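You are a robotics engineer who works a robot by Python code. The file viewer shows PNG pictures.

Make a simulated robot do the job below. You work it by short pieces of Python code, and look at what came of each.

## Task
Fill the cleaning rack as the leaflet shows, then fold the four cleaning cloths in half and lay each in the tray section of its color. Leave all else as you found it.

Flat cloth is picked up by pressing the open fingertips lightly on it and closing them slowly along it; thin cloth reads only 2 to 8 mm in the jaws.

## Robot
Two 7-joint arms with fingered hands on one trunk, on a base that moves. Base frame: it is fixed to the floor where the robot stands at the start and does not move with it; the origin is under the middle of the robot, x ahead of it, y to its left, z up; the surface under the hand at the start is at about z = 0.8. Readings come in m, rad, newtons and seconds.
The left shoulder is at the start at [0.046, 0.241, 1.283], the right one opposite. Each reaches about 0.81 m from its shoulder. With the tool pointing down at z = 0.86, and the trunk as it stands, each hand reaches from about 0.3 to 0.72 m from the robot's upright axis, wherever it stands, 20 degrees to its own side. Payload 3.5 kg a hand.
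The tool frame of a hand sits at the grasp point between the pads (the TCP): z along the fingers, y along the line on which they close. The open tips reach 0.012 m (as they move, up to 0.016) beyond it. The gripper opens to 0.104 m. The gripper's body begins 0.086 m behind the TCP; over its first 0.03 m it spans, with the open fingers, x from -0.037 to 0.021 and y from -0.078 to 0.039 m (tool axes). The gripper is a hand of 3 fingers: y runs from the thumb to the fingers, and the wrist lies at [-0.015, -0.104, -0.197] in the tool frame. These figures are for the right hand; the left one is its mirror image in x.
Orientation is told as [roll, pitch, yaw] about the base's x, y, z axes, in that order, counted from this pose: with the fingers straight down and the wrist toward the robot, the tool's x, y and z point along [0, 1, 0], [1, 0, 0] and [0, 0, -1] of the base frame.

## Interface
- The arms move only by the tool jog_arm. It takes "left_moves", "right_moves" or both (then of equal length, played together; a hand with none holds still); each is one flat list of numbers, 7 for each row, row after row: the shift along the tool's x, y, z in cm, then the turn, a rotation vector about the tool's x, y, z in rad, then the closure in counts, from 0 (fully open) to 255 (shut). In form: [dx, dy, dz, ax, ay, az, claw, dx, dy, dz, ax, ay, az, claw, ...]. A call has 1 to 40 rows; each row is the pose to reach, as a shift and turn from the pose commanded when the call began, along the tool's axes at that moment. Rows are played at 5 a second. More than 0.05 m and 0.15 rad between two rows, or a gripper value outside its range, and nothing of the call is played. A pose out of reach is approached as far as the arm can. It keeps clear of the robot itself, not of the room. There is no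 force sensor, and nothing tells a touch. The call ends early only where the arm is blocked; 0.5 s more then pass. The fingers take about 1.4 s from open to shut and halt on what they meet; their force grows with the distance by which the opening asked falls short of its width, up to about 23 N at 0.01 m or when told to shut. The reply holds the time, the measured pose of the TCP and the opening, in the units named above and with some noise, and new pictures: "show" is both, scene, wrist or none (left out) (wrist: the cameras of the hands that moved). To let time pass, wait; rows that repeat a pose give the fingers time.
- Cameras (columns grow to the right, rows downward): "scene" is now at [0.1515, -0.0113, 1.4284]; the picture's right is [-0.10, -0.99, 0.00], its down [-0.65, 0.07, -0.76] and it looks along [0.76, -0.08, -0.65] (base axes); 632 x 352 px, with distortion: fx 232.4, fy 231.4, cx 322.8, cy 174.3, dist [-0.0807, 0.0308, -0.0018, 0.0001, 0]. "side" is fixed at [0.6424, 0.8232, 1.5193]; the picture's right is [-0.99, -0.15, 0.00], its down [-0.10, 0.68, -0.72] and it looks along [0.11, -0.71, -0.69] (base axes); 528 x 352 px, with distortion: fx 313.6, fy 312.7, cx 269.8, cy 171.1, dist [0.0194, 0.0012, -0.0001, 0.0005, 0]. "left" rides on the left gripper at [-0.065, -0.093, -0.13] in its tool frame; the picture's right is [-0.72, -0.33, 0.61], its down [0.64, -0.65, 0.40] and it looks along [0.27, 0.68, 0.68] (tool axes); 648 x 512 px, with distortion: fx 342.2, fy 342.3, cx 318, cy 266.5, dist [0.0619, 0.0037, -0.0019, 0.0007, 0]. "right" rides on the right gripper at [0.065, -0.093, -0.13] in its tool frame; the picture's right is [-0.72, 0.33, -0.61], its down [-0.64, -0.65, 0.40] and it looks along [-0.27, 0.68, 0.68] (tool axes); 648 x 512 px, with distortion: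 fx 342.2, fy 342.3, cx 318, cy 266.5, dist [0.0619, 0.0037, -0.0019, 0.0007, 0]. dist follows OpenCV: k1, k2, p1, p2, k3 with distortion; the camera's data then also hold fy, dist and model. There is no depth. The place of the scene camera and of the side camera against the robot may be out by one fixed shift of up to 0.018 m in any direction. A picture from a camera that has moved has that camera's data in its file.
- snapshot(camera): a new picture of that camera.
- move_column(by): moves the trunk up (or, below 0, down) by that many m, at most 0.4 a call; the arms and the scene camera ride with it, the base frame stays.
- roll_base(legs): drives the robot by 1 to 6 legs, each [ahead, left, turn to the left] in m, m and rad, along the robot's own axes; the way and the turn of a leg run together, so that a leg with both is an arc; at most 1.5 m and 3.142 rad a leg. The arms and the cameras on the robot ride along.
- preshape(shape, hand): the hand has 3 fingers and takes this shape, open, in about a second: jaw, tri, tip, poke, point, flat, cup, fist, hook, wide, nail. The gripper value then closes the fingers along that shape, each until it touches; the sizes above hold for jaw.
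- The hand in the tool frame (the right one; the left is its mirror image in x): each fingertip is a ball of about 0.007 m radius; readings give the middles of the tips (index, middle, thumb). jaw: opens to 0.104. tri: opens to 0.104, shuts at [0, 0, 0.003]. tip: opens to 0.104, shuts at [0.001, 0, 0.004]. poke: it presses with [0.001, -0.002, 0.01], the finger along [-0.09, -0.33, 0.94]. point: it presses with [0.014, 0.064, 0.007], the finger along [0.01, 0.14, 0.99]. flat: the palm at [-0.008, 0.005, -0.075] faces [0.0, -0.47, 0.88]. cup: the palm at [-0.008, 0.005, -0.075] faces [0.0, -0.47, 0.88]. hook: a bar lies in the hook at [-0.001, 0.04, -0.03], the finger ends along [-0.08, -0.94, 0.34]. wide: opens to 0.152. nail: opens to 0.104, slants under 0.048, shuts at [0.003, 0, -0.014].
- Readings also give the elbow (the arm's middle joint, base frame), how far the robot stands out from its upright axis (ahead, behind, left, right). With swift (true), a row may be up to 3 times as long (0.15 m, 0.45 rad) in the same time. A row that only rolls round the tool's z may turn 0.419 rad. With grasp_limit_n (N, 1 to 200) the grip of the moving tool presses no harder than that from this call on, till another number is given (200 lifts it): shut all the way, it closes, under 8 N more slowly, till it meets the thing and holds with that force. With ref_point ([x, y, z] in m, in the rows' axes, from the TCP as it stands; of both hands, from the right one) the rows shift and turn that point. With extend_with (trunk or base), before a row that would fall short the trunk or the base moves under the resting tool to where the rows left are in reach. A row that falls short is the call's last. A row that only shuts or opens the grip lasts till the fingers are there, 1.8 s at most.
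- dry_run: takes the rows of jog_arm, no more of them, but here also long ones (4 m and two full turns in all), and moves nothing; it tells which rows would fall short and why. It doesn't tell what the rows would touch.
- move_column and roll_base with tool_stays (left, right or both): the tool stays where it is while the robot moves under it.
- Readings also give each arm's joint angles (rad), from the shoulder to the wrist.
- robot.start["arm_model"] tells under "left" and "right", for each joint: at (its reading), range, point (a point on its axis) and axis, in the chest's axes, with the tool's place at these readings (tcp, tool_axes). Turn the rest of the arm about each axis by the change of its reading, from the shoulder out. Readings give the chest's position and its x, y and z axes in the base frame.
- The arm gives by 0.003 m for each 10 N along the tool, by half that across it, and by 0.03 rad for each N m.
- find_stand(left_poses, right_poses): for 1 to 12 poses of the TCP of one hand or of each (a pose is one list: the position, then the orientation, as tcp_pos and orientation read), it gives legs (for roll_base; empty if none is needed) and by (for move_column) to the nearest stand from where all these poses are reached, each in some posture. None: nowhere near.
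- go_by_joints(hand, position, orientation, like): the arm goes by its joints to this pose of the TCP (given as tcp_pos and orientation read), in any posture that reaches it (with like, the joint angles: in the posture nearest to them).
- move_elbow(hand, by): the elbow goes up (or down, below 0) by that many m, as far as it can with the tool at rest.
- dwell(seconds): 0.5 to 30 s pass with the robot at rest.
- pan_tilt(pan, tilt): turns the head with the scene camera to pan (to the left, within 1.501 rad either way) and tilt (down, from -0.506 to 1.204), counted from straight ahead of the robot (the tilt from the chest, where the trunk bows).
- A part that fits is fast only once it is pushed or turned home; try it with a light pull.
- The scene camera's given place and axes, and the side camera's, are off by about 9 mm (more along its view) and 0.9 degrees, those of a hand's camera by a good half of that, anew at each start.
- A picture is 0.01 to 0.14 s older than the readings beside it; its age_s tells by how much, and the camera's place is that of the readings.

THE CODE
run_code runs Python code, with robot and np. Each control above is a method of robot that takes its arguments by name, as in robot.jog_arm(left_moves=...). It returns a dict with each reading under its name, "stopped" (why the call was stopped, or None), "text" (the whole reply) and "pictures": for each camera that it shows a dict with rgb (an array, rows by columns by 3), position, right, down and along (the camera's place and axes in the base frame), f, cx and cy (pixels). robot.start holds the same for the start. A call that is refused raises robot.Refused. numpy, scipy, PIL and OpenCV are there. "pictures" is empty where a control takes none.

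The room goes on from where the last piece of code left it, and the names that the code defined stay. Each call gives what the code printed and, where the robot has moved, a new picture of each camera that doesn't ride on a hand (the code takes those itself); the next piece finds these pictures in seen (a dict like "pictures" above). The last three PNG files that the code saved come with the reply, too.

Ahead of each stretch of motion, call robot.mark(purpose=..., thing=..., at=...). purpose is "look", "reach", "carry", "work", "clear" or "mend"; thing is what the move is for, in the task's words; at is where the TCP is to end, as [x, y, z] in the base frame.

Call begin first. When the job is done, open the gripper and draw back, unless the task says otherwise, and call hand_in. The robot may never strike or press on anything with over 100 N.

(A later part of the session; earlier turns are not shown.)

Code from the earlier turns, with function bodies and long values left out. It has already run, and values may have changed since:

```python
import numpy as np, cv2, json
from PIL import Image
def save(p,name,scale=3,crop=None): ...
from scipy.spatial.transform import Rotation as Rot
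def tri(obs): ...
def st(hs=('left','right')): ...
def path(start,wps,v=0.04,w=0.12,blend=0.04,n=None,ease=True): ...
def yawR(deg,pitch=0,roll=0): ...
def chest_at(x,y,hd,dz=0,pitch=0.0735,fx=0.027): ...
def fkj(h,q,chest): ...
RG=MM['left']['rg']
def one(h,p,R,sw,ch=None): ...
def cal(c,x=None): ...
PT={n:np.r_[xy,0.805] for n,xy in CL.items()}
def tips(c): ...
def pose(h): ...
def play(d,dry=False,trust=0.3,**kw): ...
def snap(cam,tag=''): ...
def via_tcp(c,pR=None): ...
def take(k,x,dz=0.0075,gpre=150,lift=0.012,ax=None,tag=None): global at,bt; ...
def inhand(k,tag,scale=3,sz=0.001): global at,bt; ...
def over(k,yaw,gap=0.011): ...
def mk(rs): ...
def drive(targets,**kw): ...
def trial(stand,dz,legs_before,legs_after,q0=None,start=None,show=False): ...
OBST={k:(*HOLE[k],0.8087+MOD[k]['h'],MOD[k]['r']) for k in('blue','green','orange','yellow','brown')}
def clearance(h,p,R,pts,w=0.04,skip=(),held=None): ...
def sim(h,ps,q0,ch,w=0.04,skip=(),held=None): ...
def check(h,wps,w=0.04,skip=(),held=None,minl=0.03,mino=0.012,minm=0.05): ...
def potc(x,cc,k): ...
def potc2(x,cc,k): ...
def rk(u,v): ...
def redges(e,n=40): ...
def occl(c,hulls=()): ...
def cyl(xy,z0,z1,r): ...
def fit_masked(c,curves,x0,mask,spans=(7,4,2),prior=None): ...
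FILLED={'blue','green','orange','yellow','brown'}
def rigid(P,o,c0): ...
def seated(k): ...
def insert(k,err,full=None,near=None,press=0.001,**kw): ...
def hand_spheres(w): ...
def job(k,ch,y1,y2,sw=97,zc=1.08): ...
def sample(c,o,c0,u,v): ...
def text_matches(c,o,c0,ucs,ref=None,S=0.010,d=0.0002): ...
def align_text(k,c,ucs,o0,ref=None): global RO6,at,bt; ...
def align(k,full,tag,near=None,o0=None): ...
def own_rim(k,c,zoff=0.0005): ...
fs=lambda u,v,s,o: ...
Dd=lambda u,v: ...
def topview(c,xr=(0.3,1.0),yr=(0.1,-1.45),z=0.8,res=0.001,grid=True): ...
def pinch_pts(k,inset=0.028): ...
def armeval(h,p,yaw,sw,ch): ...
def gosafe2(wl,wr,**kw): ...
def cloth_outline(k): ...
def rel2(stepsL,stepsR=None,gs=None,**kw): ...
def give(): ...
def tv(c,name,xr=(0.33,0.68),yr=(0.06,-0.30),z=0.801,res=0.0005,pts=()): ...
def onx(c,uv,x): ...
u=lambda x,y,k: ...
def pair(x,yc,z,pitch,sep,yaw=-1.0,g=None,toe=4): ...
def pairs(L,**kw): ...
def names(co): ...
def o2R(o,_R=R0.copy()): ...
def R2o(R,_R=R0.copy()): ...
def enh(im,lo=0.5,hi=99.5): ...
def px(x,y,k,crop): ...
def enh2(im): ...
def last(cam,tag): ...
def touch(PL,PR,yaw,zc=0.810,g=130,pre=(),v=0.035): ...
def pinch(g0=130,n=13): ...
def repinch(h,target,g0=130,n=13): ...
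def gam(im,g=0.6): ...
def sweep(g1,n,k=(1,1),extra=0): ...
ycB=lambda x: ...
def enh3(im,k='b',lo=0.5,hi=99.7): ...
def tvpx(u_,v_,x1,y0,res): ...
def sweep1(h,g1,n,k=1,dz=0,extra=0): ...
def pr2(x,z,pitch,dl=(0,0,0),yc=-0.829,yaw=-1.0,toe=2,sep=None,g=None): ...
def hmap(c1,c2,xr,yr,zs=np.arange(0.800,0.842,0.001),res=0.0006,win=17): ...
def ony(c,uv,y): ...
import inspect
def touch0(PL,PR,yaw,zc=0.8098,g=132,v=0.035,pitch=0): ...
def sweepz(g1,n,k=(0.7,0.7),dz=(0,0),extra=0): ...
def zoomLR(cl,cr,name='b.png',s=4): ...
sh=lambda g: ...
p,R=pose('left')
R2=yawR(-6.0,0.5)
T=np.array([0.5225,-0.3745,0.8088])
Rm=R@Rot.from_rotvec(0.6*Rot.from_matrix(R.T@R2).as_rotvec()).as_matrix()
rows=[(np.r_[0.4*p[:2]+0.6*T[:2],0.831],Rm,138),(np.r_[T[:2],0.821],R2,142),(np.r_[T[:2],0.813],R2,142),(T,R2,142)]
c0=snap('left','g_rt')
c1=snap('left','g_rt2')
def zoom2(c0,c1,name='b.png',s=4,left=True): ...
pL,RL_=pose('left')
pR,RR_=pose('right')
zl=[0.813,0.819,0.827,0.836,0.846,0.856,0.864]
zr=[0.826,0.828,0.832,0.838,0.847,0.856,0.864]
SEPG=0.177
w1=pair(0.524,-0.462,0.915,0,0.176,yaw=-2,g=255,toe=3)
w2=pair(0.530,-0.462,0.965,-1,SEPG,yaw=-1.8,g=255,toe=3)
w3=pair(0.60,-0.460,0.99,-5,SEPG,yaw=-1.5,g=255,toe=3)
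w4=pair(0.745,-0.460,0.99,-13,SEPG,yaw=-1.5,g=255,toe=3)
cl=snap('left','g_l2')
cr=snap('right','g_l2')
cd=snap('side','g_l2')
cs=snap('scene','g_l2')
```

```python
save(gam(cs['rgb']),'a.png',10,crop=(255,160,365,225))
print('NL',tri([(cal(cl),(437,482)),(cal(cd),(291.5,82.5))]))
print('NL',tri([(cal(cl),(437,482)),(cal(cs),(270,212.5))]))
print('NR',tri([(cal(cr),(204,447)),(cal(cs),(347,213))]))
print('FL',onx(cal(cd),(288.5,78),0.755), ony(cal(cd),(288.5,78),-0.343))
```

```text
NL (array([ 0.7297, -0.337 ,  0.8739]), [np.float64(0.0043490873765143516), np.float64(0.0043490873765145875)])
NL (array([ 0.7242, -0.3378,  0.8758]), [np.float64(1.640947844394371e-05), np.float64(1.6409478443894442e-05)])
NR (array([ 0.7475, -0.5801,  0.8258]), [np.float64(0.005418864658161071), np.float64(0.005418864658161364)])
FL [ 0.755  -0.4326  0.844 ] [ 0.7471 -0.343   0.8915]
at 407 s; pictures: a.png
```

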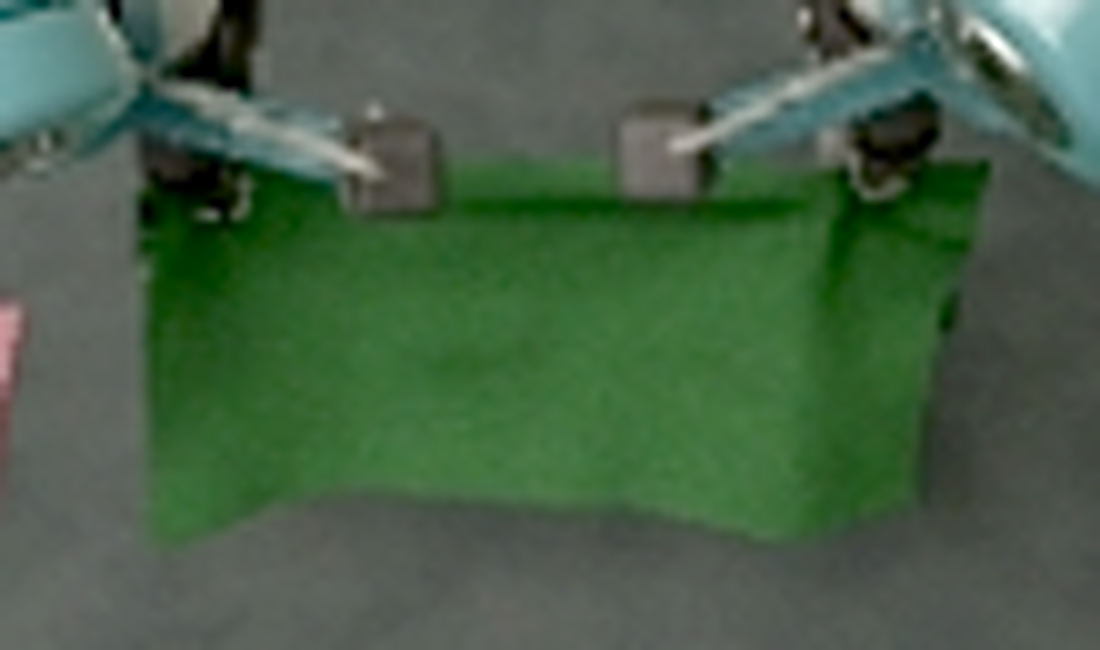

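```python
robot.mark(purpose='carry',thing='green cloth',at=[0.84,-0.74,0.99])
r=drive([(0.2,-0.816,-0.009)]); print(r['stopped']); st(); give()
cl=snap('left','g_d'); cr=snap('right','g_d'); cd=snap('side','g_d'); cs=snap('scene','g_d')
Image.fromarray(gam(np.hstack([cl['rgb'],cr['rgb']]))).save('a.png'); save(cs,'b.png',2)
```

```text
None
left [0.84, -0.7477, 0.9896] [0.0, -0.229, -0.085] w 0.0061 elb [0.5242, -0.503, 1.182] q [1.295, 0.377, -1.424, 1.386, 0.471, -1.049, 1.154]
right [0.8334, -0.9244, 0.9903] [-0.004, -0.22, 0.02] w 0.0 elb [0.4728, -1.0996, 1.0844] q [0.871, 0.176, -0.707, 1.421, 0.108, -1.239, 0.667]
base [0.1974, -0.8197, -0.01] chest [0.2263, -0.8236, 1.279] [0.997, -0.01, -0.0762] t 409.4
left cmd [ 0.84   -0.7477  0.9896] meas [ 0.84   -0.7477  0.9896] give mm [0. 0. 0.] ori [0.0, -0.229, -0.085] w 0.0061 [[-0.0005, 0.0093, 0.0029], [0.0116, 0.0076, 0.0011], [-0.0002, -0.0037, 0.001]]
right cmd [ 0.8334 -0.9244  0.9903] meas [ 0.8334 -0.9244  0.9903] give mm [0. 0. 0.] ori [-0.004, -0.22, 0.02] w 0.0 [[0.0065, 0.0031, 0.0032], [-0.0106, 0.0058, 0.0036], [-0.0028, -0.0046, 0.0012]]
at 410 s; pictures: scene, side, a.png, b.png
```

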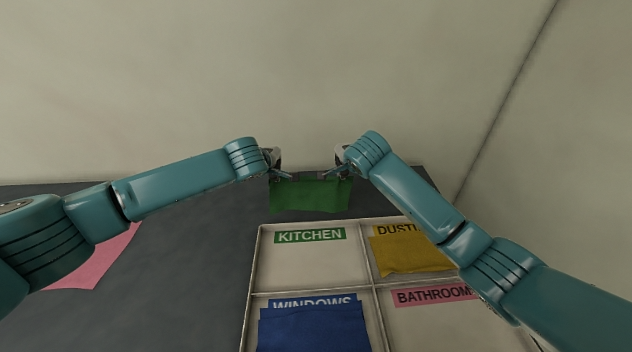

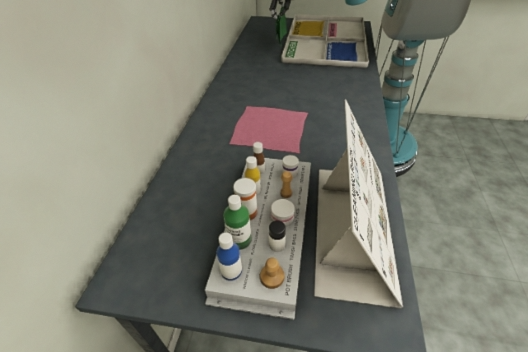

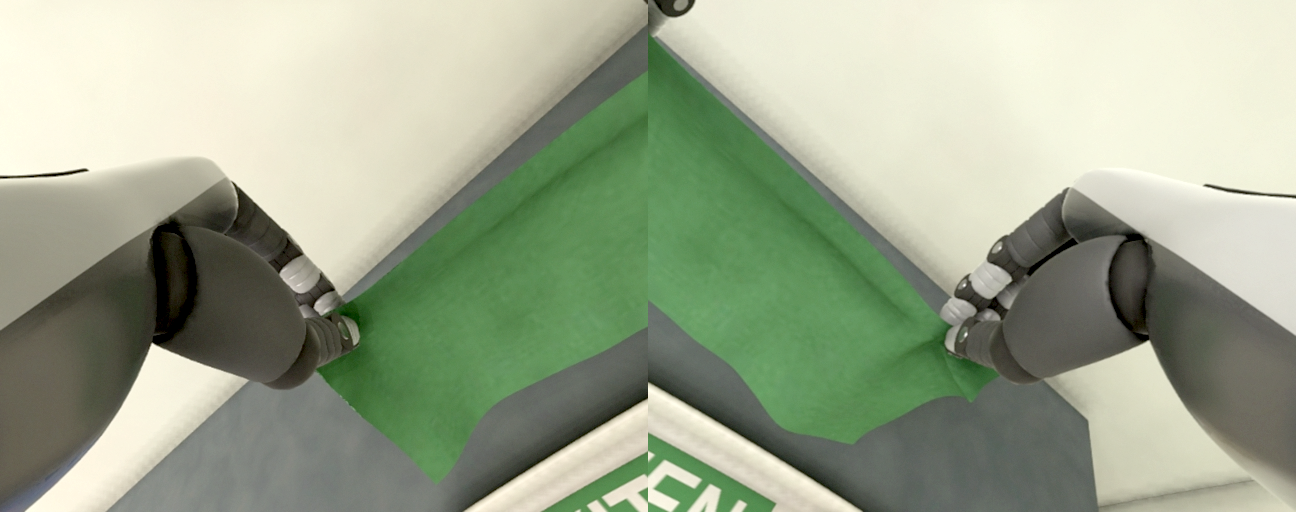

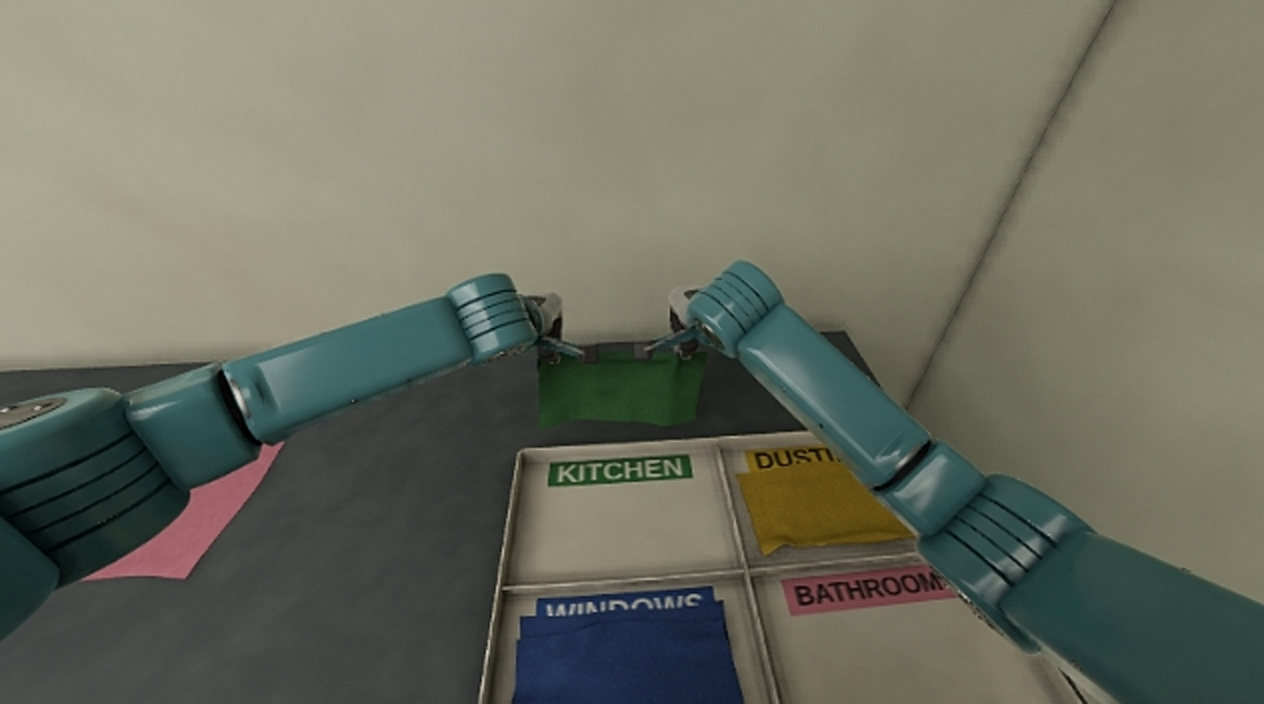

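```python
im=tv(cs,None,xr=(0.45,0.9),yr=(-0.62,-1.1),z=0.812,res=0.0005,pts=[(0.707,-0.826),(0.657,-0.826+0.125),(0.657,-0.826-0.125),(0.79,-0.828+0.125),(0.79,-0.828-0.125)])
Image.fromarray(im).save('a.png')
LAYF=[(0.858,0.972,-14),(0.862,0.925,-15),(0.822,0.914,-14),(0.77,0.90,-12),(0.70,0.853,-9),(0.668,0.829,-8),(0.657,0.823,-8)]
yc=lambda x,y0: y0-(x-0.707)*0.0175
wl,wr=pairs([(x,yc(x,-0.827),z,p) for x,z,p in LAYF],sep=0.178,g=255,toe=3)
n=len(path((*pose('left'),255),wl,0.017,0.12,0.02)); print(n)
d={h:path((*pose(h),255),w,0.017,0.12,0.02,n=n) for h,w in(('left',wl),('right',wr))}
play(d,dry=True)
```

```text
19
every row is in reach
left fingertips at the last pose, as now bent (base frame): [[0.667, -0.738, 0.822], [0.667, -0.726, 0.823], [0.654, -0.736, 0.823]]
right fingertips at the last pose, as now bent (base frame): [[0.659, -0.908, 0.82], [0.663, -0.923, 0.821], [0.651, -0.917, 0.821]]
at 410 s; pictures: scene, side, a.png
```

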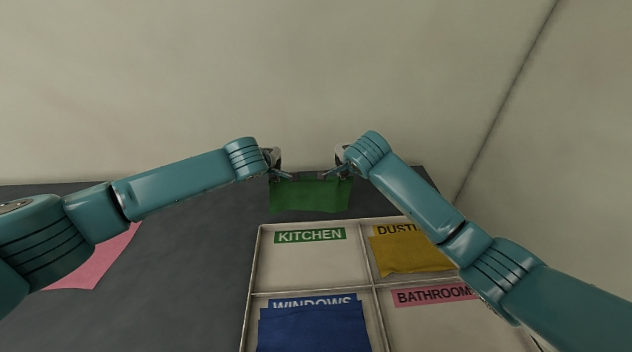

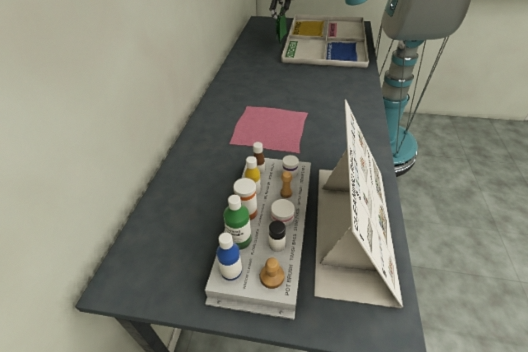

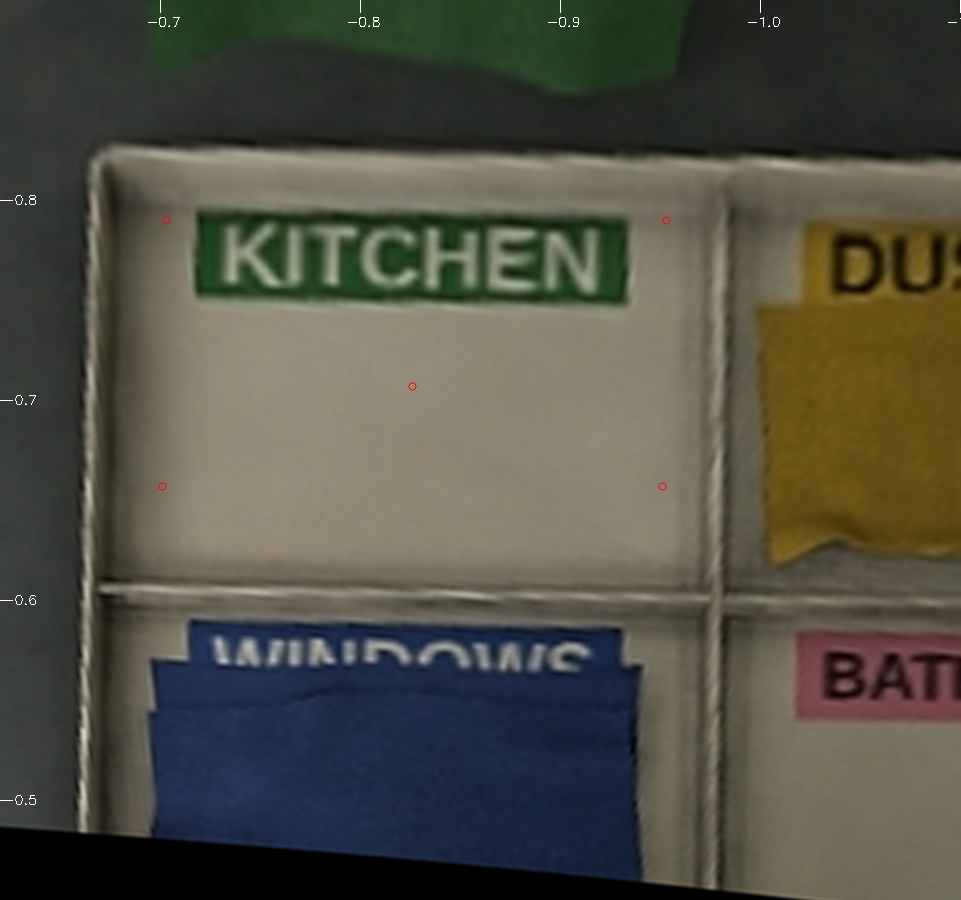

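```python
robot.mark(purpose='carry',thing='green cloth',at=[0.659,-0.735,0.823])
wl,wr=pairs([(x,yc(x,-0.8245),z,p) for x,z,p in LAYF],sep=0.178,g=255,toe=3)
gosafe2(wl,wr,v=0.016,blend=0.02); give()
cl=snap('left','g_lay'); cr=snap('right','g_lay'); cd=snap('side','g_lay'); cs=snap('scene','g_lay')
Image.fromarray(gam(np.hstack([cl['rgb'],cr['rgb']]))).save('a.png')
ims=[gam(tv(c,None,xr=(0.57,0.85),yr=(-0.66,-0.99),z=0.807,res=0.00052)) for c in (cl,cr,cs)]
Image.fromarray(np.hstack(ims)).save('b.png')
```

```text
left cmd [ 0.6587 -0.7345  0.8235] meas [ 0.6589 -0.7343  0.8248] give mm [0.2 0.2 1.3] ori [-0.004, -0.14, -0.067] w 0.0045 [[-0.0005, 0.0093, 0.0029], [0.0113, 0.0057, 0.0009], [-0.0012, -0.0046, 0.0012]]
right cmd [ 0.6554 -0.9123  0.8229] meas [ 0.6554 -0.9117  0.8228] give mm [-0.   0.6 -0.1] ori [-0.003, -0.137, 0.037] w 0.0 [[0.0045, 0.0027, 0.0031], [-0.0106, 0.0058, 0.0036], [-0.0028, -0.0046, 0.0012]]
at 414 s; pictures: scene, side, a.png, b.png
```

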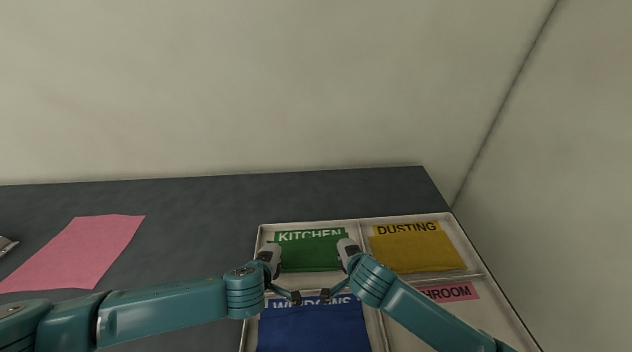

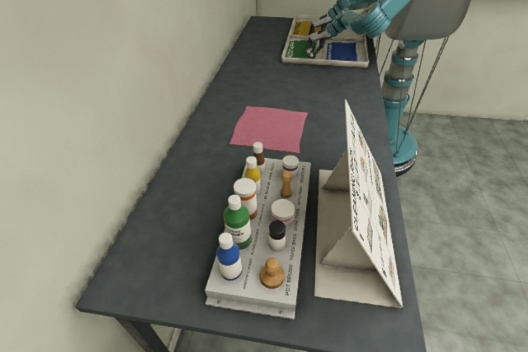

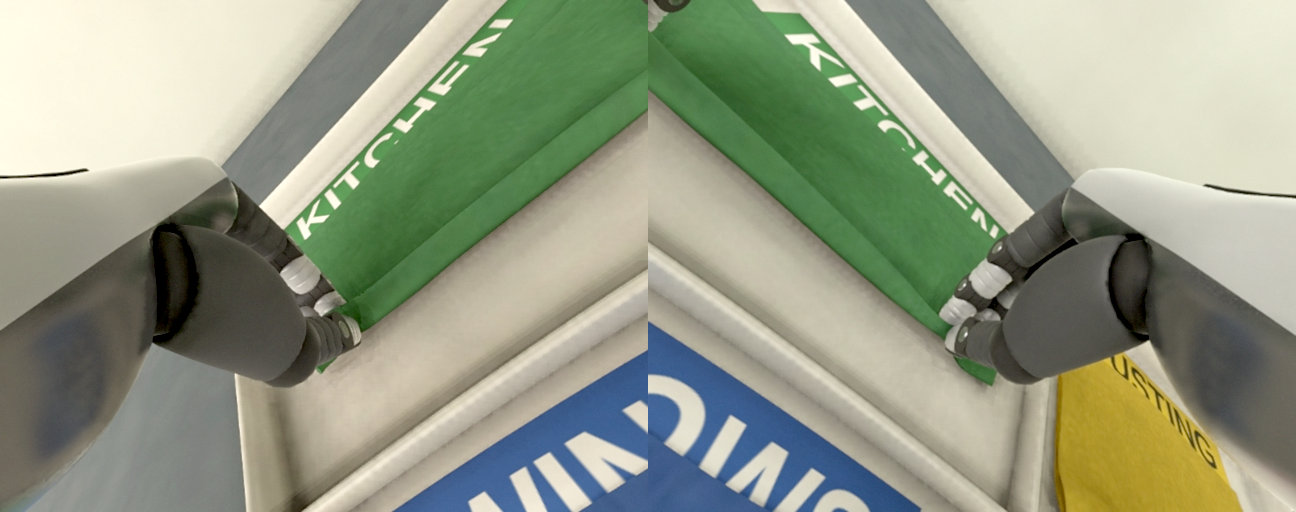

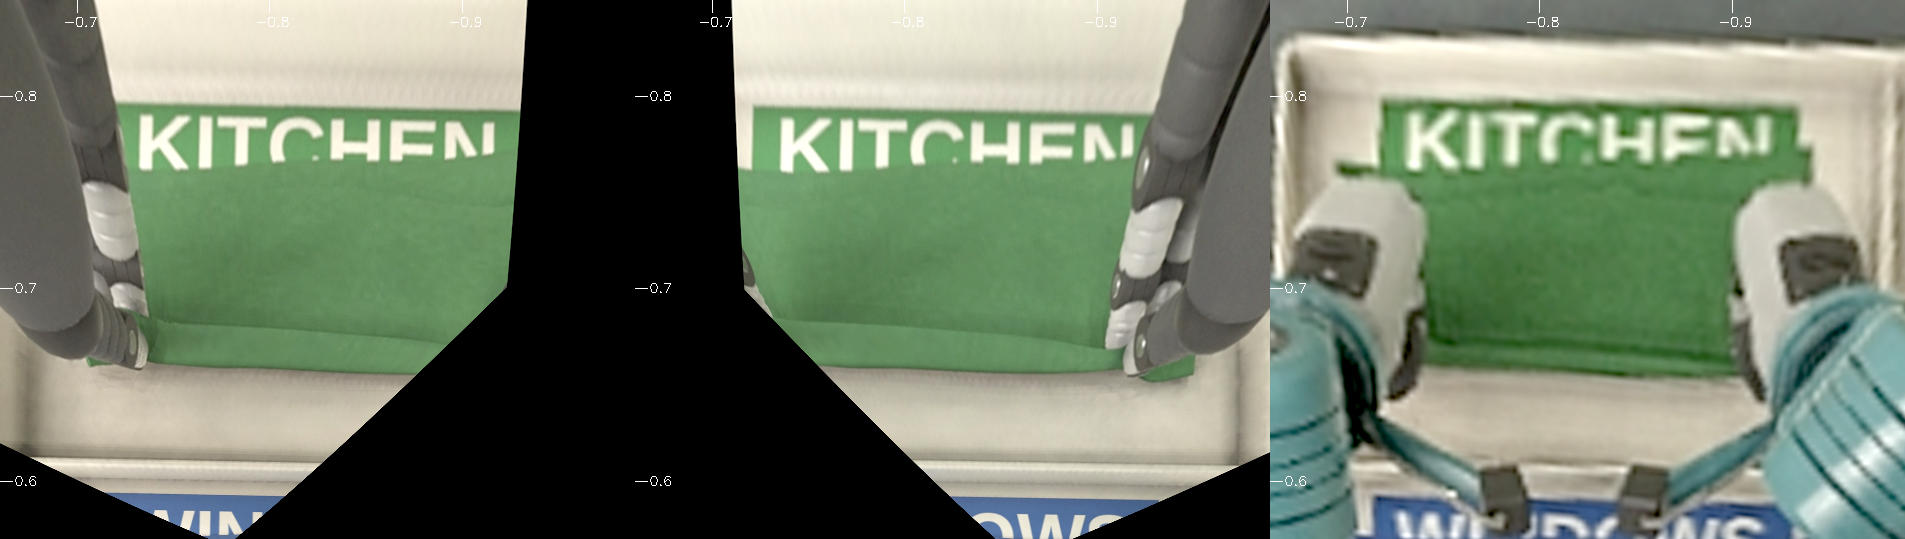

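```python
robot.mark(purpose='clear',thing='green cloth',at=[0.659,-0.735,0.937])
gs=[238,220,204,198,198,195,180,160,140,120,120]
zs=[0,0,0,0,0.005,0.015,0.03,0.05,0.075,0.1,0.114]
rel2([[0,0,z] for z in zs],gs=gs); give()
cl=snap('left','g_rel'); cr=snap('right','g_rel'); cd=snap('side','g_rel'); cs=snap('scene','g_rel')
Image.fromarray(gam(np.hstack([cl['rgb'],cr['rgb']]))).save('a.png')
ims=[gam(tv(c,None,xr=(0.57,0.85),yr=(-0.66,-0.99),z=0.807,res=0.00052)) for c in (cl,cr,cs)]
Image.fromarray(np.hstack(ims)).save('b.png')
```

```text
left cmd [ 0.6587 -0.7345  0.9375] meas [ 0.6585 -0.733   0.9383] give mm [-0.2  1.5  0.8] ori [-0.002, -0.14, -0.069] w 0.0543 [[-0.0072, 0.035, 0.0043], [0.0111, 0.0342, 0.005], [-0.0009, -0.0362, 0.0039]]
right cmd [ 0.6554 -0.9123  0.9369] meas [ 0.6555 -0.9116  0.9365] give mm [ 0.1  0.7 -0.4] ori [-0.003, -0.137, 0.038] w 0.0537 [[0.0054, 0.0343, 0.0046], [-0.0117, 0.0335, 0.0038], [0.0001, -0.0365, 0.0023]]
at 418 s; pictures: scene, side, a.png, b.png
```

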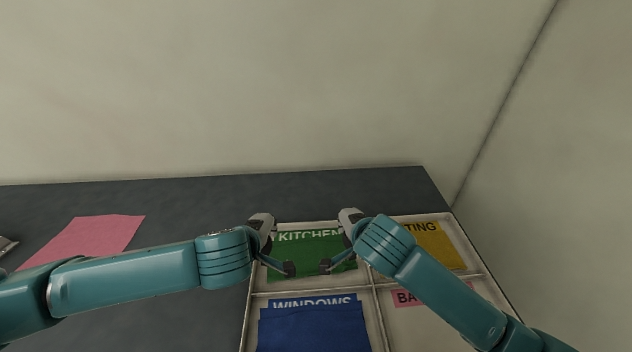

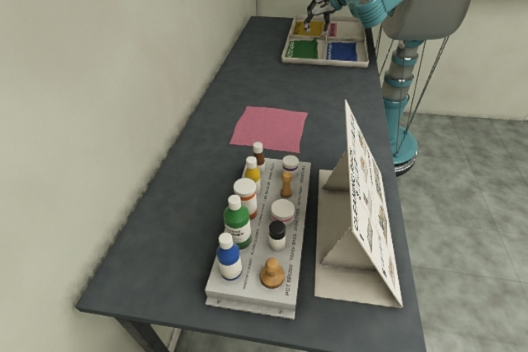

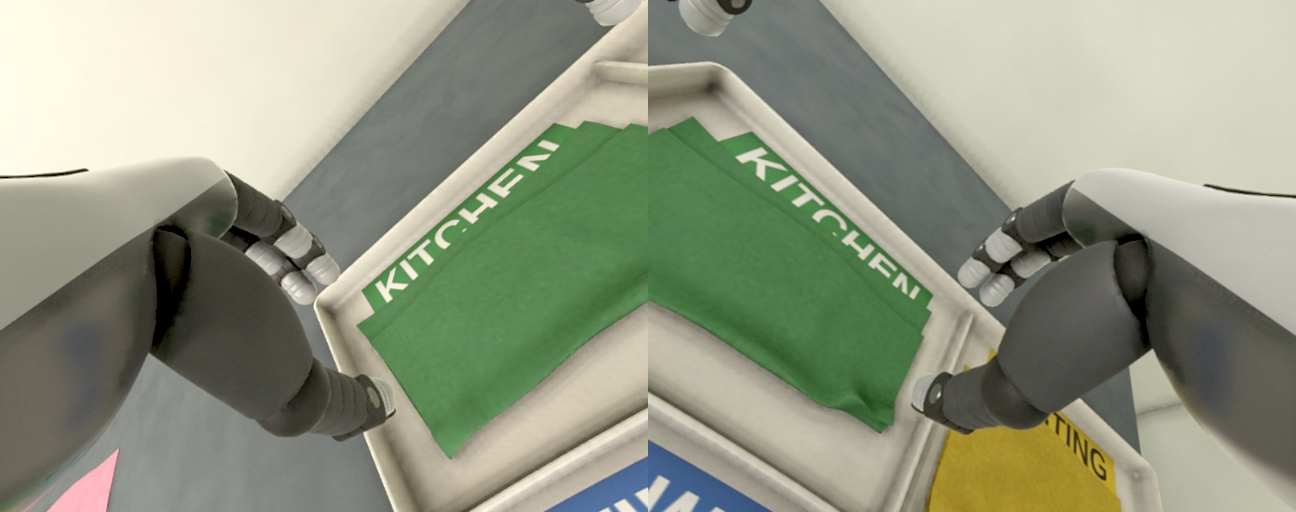

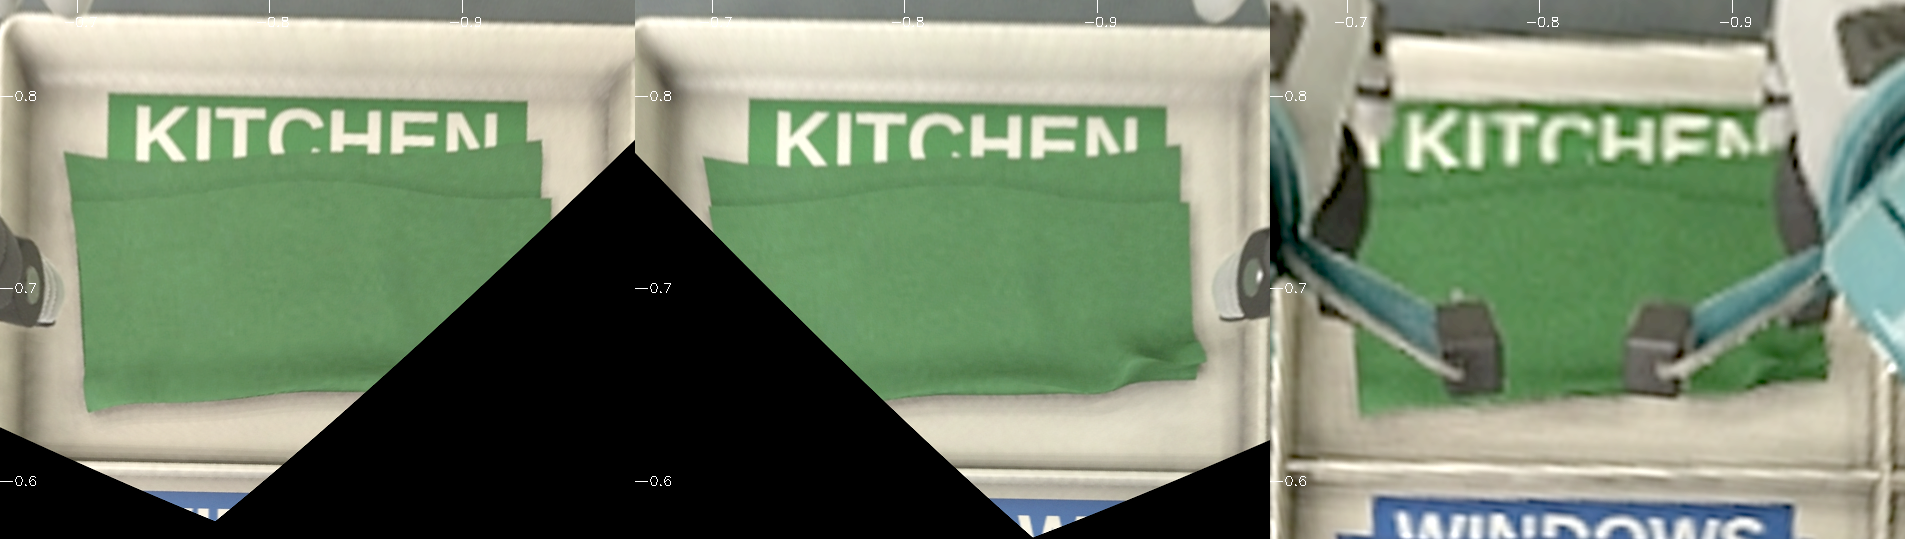

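```python
crs=[snap('right','g_rel2') for _ in range(4)]
avg=np.mean([c['rgb'].astype(float) for c in crs],0).astype(np.uint8)
a=avg[340:460,150:290]
a=cv2.resize(a,None,fx=8,fy=8,interpolation=cv2.INTER_CUBIC)
g=a[...,1].astype(float); g=np.clip((g-15)/(110-15),0,1)*255
Image.fromarray(np.dstack([g,g,g]).astype(np.uint8)).save('a.png')
css=[snap('scene','g_rel2') for _ in range(4)]
avs=np.mean([c['rgb'].astype(float) for c in css],0).astype(np.uint8)
save(gam(avs),'b.png',10,crop=(255,220,375,295))
```

```text
at 418 s; pictures: a.png, b.png
```

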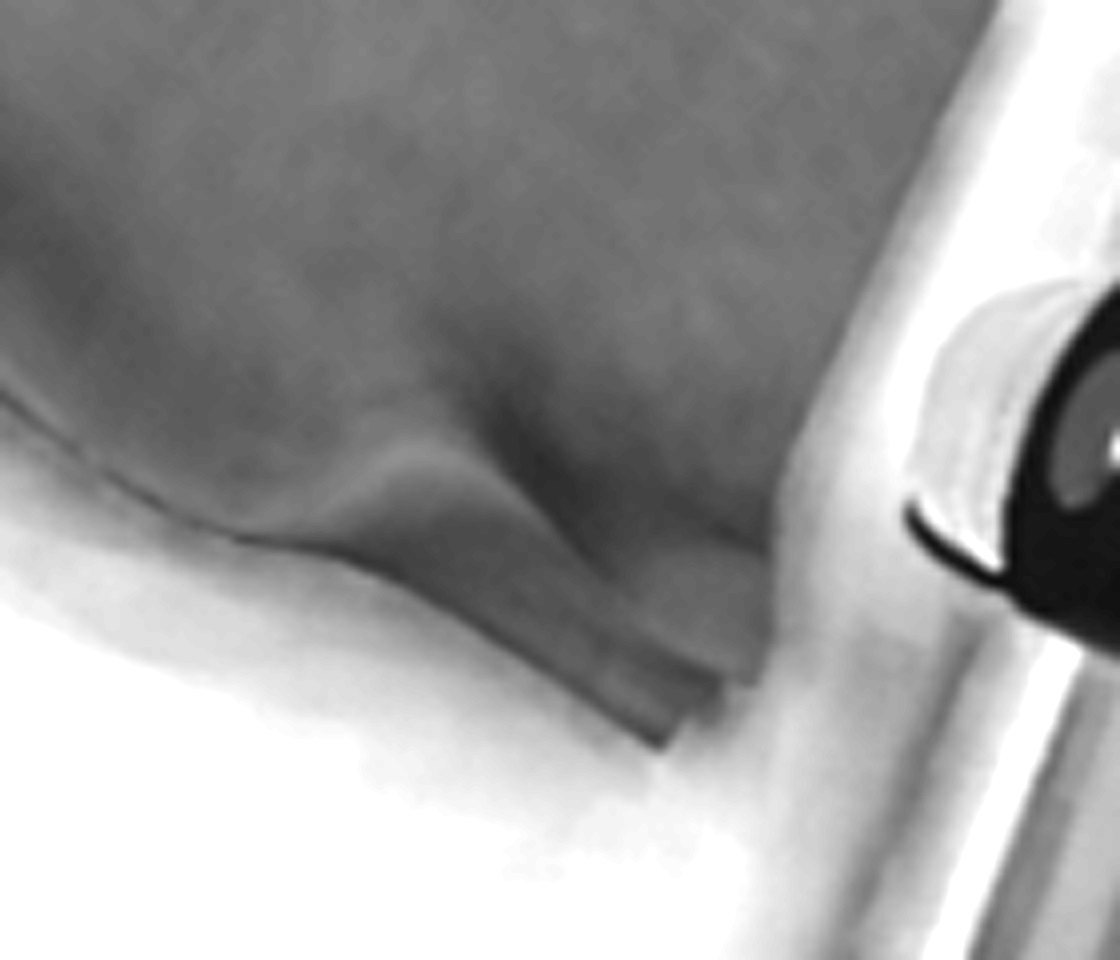

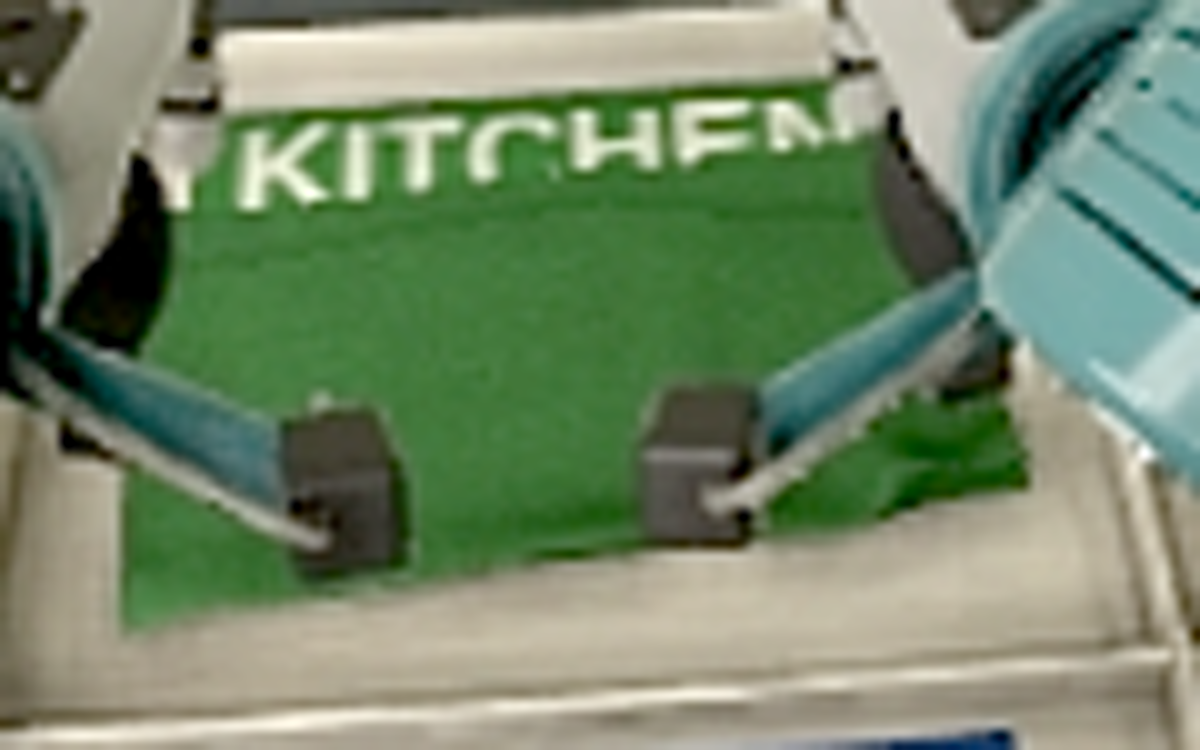

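```python
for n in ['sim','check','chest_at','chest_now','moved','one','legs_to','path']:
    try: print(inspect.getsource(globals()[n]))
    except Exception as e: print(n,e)
st(); print([PT['p'+s] for s in ('FL','FR','NL','NR')], pinch_pts('p',0.035))
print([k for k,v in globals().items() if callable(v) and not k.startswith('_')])
```

```text
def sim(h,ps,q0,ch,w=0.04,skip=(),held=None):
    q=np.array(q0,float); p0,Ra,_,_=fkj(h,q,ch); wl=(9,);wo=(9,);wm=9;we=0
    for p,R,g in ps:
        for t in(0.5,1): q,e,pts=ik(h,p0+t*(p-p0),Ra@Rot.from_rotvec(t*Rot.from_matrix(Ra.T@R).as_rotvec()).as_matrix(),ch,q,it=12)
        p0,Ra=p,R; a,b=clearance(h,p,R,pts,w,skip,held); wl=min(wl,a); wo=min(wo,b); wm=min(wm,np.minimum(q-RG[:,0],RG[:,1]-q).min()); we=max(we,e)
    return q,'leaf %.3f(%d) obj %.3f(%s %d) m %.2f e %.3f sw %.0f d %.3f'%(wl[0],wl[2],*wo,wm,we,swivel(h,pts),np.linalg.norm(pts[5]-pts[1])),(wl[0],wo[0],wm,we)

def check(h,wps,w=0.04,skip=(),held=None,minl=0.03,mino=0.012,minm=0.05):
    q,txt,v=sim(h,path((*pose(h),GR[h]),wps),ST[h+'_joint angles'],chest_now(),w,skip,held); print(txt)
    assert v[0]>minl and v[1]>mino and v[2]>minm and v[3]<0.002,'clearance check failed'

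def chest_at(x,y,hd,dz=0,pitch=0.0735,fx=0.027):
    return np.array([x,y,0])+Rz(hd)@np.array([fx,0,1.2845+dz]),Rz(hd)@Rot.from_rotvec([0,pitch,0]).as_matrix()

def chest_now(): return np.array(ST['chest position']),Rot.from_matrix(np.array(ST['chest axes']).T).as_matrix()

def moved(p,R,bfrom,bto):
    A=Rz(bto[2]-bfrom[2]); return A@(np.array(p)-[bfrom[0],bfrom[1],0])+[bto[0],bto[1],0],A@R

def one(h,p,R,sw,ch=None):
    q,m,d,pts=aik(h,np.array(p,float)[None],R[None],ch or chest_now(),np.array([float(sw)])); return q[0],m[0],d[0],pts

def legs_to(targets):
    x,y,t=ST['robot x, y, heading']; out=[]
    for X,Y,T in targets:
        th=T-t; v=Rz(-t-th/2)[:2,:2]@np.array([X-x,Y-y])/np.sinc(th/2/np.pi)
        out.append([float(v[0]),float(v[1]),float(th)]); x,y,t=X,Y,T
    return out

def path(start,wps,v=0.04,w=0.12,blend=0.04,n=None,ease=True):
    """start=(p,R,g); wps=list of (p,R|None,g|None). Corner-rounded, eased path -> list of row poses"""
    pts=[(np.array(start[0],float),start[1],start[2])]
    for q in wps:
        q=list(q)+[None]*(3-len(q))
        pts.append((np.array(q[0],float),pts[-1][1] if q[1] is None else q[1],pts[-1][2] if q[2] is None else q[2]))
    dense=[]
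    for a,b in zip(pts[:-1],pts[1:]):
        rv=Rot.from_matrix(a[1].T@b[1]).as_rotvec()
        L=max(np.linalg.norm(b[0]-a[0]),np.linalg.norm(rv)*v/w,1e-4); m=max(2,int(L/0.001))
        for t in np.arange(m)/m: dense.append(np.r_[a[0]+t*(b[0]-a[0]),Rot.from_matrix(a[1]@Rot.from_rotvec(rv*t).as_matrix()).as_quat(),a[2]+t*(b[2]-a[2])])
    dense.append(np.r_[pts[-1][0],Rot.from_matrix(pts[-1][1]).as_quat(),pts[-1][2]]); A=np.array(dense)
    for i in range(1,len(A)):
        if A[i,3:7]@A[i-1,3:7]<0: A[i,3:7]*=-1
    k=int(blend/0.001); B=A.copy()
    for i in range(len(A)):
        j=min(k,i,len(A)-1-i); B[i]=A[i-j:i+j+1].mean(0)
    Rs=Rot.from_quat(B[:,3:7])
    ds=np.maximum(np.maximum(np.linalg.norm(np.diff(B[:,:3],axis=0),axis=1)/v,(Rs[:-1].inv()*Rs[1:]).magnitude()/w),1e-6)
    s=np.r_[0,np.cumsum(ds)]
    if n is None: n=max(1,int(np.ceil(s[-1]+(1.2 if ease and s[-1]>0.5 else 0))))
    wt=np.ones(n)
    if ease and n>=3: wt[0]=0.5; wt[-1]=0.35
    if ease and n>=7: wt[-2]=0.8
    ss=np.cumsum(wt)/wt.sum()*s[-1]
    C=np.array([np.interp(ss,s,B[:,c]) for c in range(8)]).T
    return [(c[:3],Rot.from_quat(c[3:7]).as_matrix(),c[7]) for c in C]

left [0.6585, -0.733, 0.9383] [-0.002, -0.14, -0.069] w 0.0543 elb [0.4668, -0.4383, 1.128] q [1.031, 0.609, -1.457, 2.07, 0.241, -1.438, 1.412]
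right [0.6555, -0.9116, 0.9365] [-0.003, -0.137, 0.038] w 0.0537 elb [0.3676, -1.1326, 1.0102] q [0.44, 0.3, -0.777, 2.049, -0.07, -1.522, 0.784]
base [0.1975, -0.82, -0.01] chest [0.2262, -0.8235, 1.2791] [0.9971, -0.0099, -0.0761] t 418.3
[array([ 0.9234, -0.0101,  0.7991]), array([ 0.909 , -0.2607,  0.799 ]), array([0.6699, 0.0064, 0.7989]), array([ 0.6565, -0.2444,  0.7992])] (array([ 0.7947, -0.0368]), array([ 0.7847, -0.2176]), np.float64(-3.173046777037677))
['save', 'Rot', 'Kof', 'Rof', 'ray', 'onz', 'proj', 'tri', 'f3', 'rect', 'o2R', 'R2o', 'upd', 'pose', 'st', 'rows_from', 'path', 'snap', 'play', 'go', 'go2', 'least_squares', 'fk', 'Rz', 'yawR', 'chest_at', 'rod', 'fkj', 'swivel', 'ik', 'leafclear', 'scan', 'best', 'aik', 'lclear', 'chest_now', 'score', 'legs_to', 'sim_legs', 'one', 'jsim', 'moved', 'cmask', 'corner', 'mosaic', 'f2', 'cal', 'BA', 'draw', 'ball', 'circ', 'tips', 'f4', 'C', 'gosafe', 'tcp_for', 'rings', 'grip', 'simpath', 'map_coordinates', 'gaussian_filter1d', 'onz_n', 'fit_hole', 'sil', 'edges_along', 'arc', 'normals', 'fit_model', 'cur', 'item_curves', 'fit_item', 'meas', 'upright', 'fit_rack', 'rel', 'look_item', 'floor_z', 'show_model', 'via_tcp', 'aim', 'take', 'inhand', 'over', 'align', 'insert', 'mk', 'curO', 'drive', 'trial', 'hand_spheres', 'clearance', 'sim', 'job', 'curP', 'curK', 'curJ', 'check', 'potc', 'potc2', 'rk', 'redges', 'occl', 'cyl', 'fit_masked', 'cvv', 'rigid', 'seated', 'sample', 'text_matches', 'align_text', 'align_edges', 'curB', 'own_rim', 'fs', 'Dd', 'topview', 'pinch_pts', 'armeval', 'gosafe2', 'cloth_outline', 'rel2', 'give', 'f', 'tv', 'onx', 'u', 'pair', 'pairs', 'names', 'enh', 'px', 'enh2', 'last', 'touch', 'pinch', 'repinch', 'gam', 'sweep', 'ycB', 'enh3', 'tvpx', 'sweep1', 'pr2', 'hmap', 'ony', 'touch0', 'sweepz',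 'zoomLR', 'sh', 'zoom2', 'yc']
at 418 s; pictures: none, as the robot has not moved
```

```python
print(RG)
Lp,Rp,yawp=pinch_pts('p',0.036); fp=np.array([np.cos(np.radians(yawp)),np.sin(np.radians(yawp))])
PLp=Lp+0.013*fp; PRp=Rp+0.013*fp; print(PLp,PRp)
```

```text
[[-1.1519  2.9671]
 [-0.4014  2.5656]
 [-2.5656  2.5656]
 [ 0.0349  2.5133]
 [-2.8623  2.8623]
 [-2.0071  2.0071]
 [-3.002   3.002 ]]
[ 0.8076 -0.0386] [ 0.7977 -0.2173]
at 418 s; pictures: none, as the robot has not moved
```

```python
def ev(h,p,R,sw,ch):
    q,m,d,_=one(h,p,R,sw,ch)
    _,_,pts,_=fkj(h,q,ch); a,b=clearance(h,np.array(p),R,pts,0.05,skip=[k for k in OBST if k not in FILLED])
    return 'm %.2f(j%d) d %.3f leaf %.3f obj %.3f elb %s'%(m,np.argmin(np.minimum(q-RG[:,0],RG[:,1]-q))+1,d,a[0],b[0],pts[3].round(2))
for b in [(0.22,-0.28,0.0),(0.22,-0.31,0.0),(0.22,-0.33,0.09),(0.22,-0.36,0.17)]:
    ch=chest_at(*b,dz=-0.005); print('base',b)
    print('  right',ev('right',np.r_[PRp,0.809],yawR(yawp+4,0),40,ch))
    for sw in (-20,0,20,40,60,85,100):
        print('  sw',sw,'| low',ev('left',np.r_[PLp,0.809],yawR(yawp-4,0),sw,ch),'| high',ev('left',np.r_[PLp,0.99],yawR(yawp-4,-8),sw,ch))
ch=chest_at(0.09,-1.06,0,dz=-0.005)
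for sw in (-20,0,20,40,60,85):
    print(sw,[ev('left',[x,-1.127+0.09,z],yawR(-4,p),sw,ch)[:20] for x,z,p in [(0.68,0.99,-8),(0.63,0.914,-8),(0.466,0.8225,-8),(0.466,0.93,-8)]])
```

```text
base (0.22, -0.28, 0.0)
  right m 0.03(j2) d 0.581 leaf 0.267 obj 0.253 elb [ 0.49 -0.39  1.12]
  sw -20 | low m 0.25(j2) d 0.517 leaf 0.084 obj 0.115 elb [ 0.43 -0.07  1.03] | high m 0.19(j2) d 0.428 leaf 0.084 obj 0.157 elb [ 0.45 -0.09  1.04]
  sw 0 | low m 0.43(j2) d 0.517 leaf 0.048 obj 0.115 elb [ 0.43 -0.03  1.02] | high m 0.44(j2) d 0.428 leaf 0.046 obj 0.157 elb [ 0.44 -0.03  1.03]
  sw 20 | low m 0.61(j2) d 0.517 leaf 0.011 obj 0.115 elb [0.43 0.02 1.03] | high m 0.64(j6) d 0.428 leaf 0.001 obj 0.157 elb [0.44 0.04 1.04]
  sw 40 | low m 0.78(j2) d 0.517 leaf -0.022 obj 0.115 elb [0.44 0.06 1.05] | high m 0.74(j6) d 0.428 leaf -0.014 obj 0.157 elb [0.44 0.1  1.07]
  sw 60 | low m 0.92(j2) d 0.517 leaf -0.046 obj 0.115 elb [0.45 0.09 1.08] | high m 0.82(j4) d 0.428 leaf 0.012 obj 0.157 elb [0.45 0.15 1.12]
  sw 85 | low m 1.01(j2) d 0.517 leaf -0.043 obj 0.115 elb [0.48 0.11 1.13] | high m 0.82(j4) d 0.428 leaf 0.066 obj 0.157 elb [0.47 0.17 1.2 ]
  sw 100 | low m 0.82(j3) d 0.517 leaf -0.015 obj 0.115 elb [0.5  0.11 1.16] | high m 0.75(j3) d 0.428 leaf 0.094 obj 0.157 elb [0.48 0.17 1.25]
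base (0.22, -0.31, 0.0)
  right m -0.07(j2) d 0.597 leaf 0.267 obj 0.253 elb [ 0.48 -0.39  1.14]
  sw -20 | low m 0.29(j2) d 0.520 leaf 0.093 obj 0.115 elb [ 0.44 -0.09  1.03] | high m 0.23(j2) d 0.431 leaf 0.090 obj 0.157 elb [ 0.45 -0.11  1.04]
  sw 0 | low m 0.46(j2) d 0.520 leaf 0.061 obj 0.115 elb [ 0.43 -0.05  1.02] | high m 0.48(j2) d 0.431 leaf 0.056 obj 0.157 elb [ 0.44 -0.04  1.03]
  sw 20 | low m 0.64(j2) d 0.520 leaf 0.024 obj 0.115 elb [ 0.43 -0.    1.03] | high m 0.65(j6) d 0.431 leaf 0.013 obj 0.157 elb [0.43 0.02 1.04]
  sw 40 | low m 0.81(j2) d 0.520 leaf -0.008 obj 0.115 elb [0.43 0.04 1.05] | high m 0.77(j6) d 0.431 leaf -0.006 obj 0.157 elb [0.43 0.08 1.08]
  sw 60 | low m 0.95(j2) d 0.520 leaf -0.032 obj 0.115 elb [0.45 0.07 1.08] | high m 0.84(j4) d 0.431 leaf 0.016 obj 0.157 elb [0.44 0.13 1.13]
  sw 85 | low m 1.05(j2) d 0.520 leaf -0.041 obj 0.115 elb [0.47 0.09 1.13] | high m 0.84(j4) d 0.431 leaf 0.067 obj 0.157 elb [0.45 0.16 1.2 ]
  sw 100 | low m 0.86(j3) d 0.520 leaf -0.018 obj 0.115 elb [0.49 0.09 1.15] | high m 0.77(j3) d 0.431 leaf 0.092 obj 0.157 elb [0.47 0.16 1.25]
base (0.22, -0.33, 0.09)
  right m -0.03(j2) d 0.590 leaf 0.267 obj 0.253 elb [ 0.5  -0.4   1.14]
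  sw -20 | low m 0.29(j2) d 0.540 leaf 0.092 obj 0.115 elb [ 0.44 -0.09  1.05] | high m 0.22(j2) d 0.455 leaf 0.092 obj 0.157 elb [ 0.45 -0.11  1.05]
  sw 0 | low m 0.44(j2) d 0.540 leaf 0.066 obj 0.115 elb [ 0.43 -0.06  1.04] | high m 0.45(j2) d 0.455 leaf 0.061 obj 0.157 elb [ 0.43 -0.05  1.04]
  sw 20 | low m 0.60(j2) d 0.540 leaf 0.035 obj 0.115 elb [ 0.43 -0.02  1.05] | high m 0.69(j2) d 0.455 leaf 0.025 obj 0.157 elb [0.43 0.01 1.05]
  sw 40 | low m 0.74(j2) d 0.540 leaf 0.008 obj 0.115 elb [0.43 0.02 1.06] | high m 0.82(j6) d 0.455 leaf 0.007 obj 0.157 elb [0.42 0.07 1.09]
  sw 60 | low m 0.85(j2) d 0.540 leaf -0.012 obj 0.115 elb [0.44 0.04 1.09] | high m 0.96(j4) d 0.455 leaf 0.025 obj 0.157 elb [0.43 0.11 1.13]
  sw 85 | low m 0.92(j2) d 0.540 leaf -0.024 obj 0.115 elb [0.46 0.06 1.13] | high m 0.96(j4) d 0.455 leaf 0.067 obj 0.157 elb [0.44 0.13 1.21]
  sw 100 | low m 0.84(j3) d 0.540 leaf -0.014 obj 0.115 elb [0.48 0.06 1.15] | high m 0.77(j3) d 0.455 leaf 0.090 obj 0.157 elb [0.45 0.13 1.25]
base (0.22, -0.36, 0.17)
  right m -0.02(j2) d 0.591 leaf 0.267 obj 0.253 elb [ 0.51 -0.41  1.14]
  sw -20 | low m 0.31(j2) d 0.562 leaf 0.092 obj 0.115 elb [ 0.45 -0.09  1.07] | high m 0.23(j2) d 0.479 leaf 0.096 obj 0.157 elb [ 0.45 -0.12  1.07]
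  sw 0 | low m 0.43(j2) d 0.562 leaf 0.075 obj 0.115 elb [ 0.44 -0.07  1.07] | high m 0.44(j2) d 0.479 leaf 0.069 obj 0.157 elb [ 0.43 -0.07  1.06]
  sw 20 | low m 0.55(j2) d 0.562 leaf 0.052 obj 0.115 elb [ 0.44 -0.04  1.07] | high m 0.66(j2) d 0.479 leaf 0.041 obj 0.157 elb [ 0.42 -0.01  1.07]
  sw 40 | low m 0.66(j2) d 0.562 leaf 0.032 obj 0.115 elb [ 0.44 -0.02  1.08] | high m 0.86(j2) d 0.479 leaf 0.024 obj 0.157 elb [0.41 0.04 1.1 ]
  sw 60 | low m 0.70(j4) d 0.562 leaf 0.016 obj 0.115 elb [0.44 0.   1.1 ] | high m 1.02(j2) d 0.479 leaf 0.034 obj 0.157 elb [0.41 0.08 1.14]
  sw 85 | low m 0.70(j4) d 0.562 leaf 0.006 obj 0.115 elb [0.46 0.01 1.13] | high m 1.10(j4) d 0.479 leaf 0.069 obj 0.157 elb [0.42 0.1  1.21]
  sw 100 | low m 0.70(j4) d 0.562 leaf 0.008 obj 0.115 elb [0.47 0.02 1.15] | high m 0.78(j3) d 0.479 leaf 0.090 obj 0.157 elb [0.43 0.1  1.25]
-20 ['m -0.07(j2) d 0.469 ', 'm -0.01(j2) d 0.451 ', 'm 0.25(j2) d 0.391 l', 'm 0.16(j2) d 0.324 l']
0 ['m 0.15(j2) d 0.469 l', 'm 0.22(j2) d 0.451 l', 'm 0.47(j2) d 0.391 l', 'm 0.35(j4) d 0.324 l']
20 ['m 0.35(j2) d 0.469 l', 'm 0.42(j2) d 0.451 l', 'm 0.64(j2) d 0.391 l', 'm 0.35(j4) d 0.324 l']
40 ['m 0.51(j2) d 0.469 l', 'm 0.57(j2) d 0.451 l', 'm 0.60(j6) d 0.391 l', 'm 0.28(j6) d 0.324 l']
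60 ['m 0.63(j2) d 0.469 l', 'm 0.68(j2) d 0.451 l', 'm 0.55(j6) d 0.391 l', 'm 0.27(j6) d 0.324 l']
85 ['m 0.68(j2) d 0.469 l', 'm 0.70(j2) d 0.451 l', 'm 0.54(j3) d 0.391 l', 'm 0.34(j6) d 0.324 l']
at 418 s; pictures: none, as the robot has not moved
```

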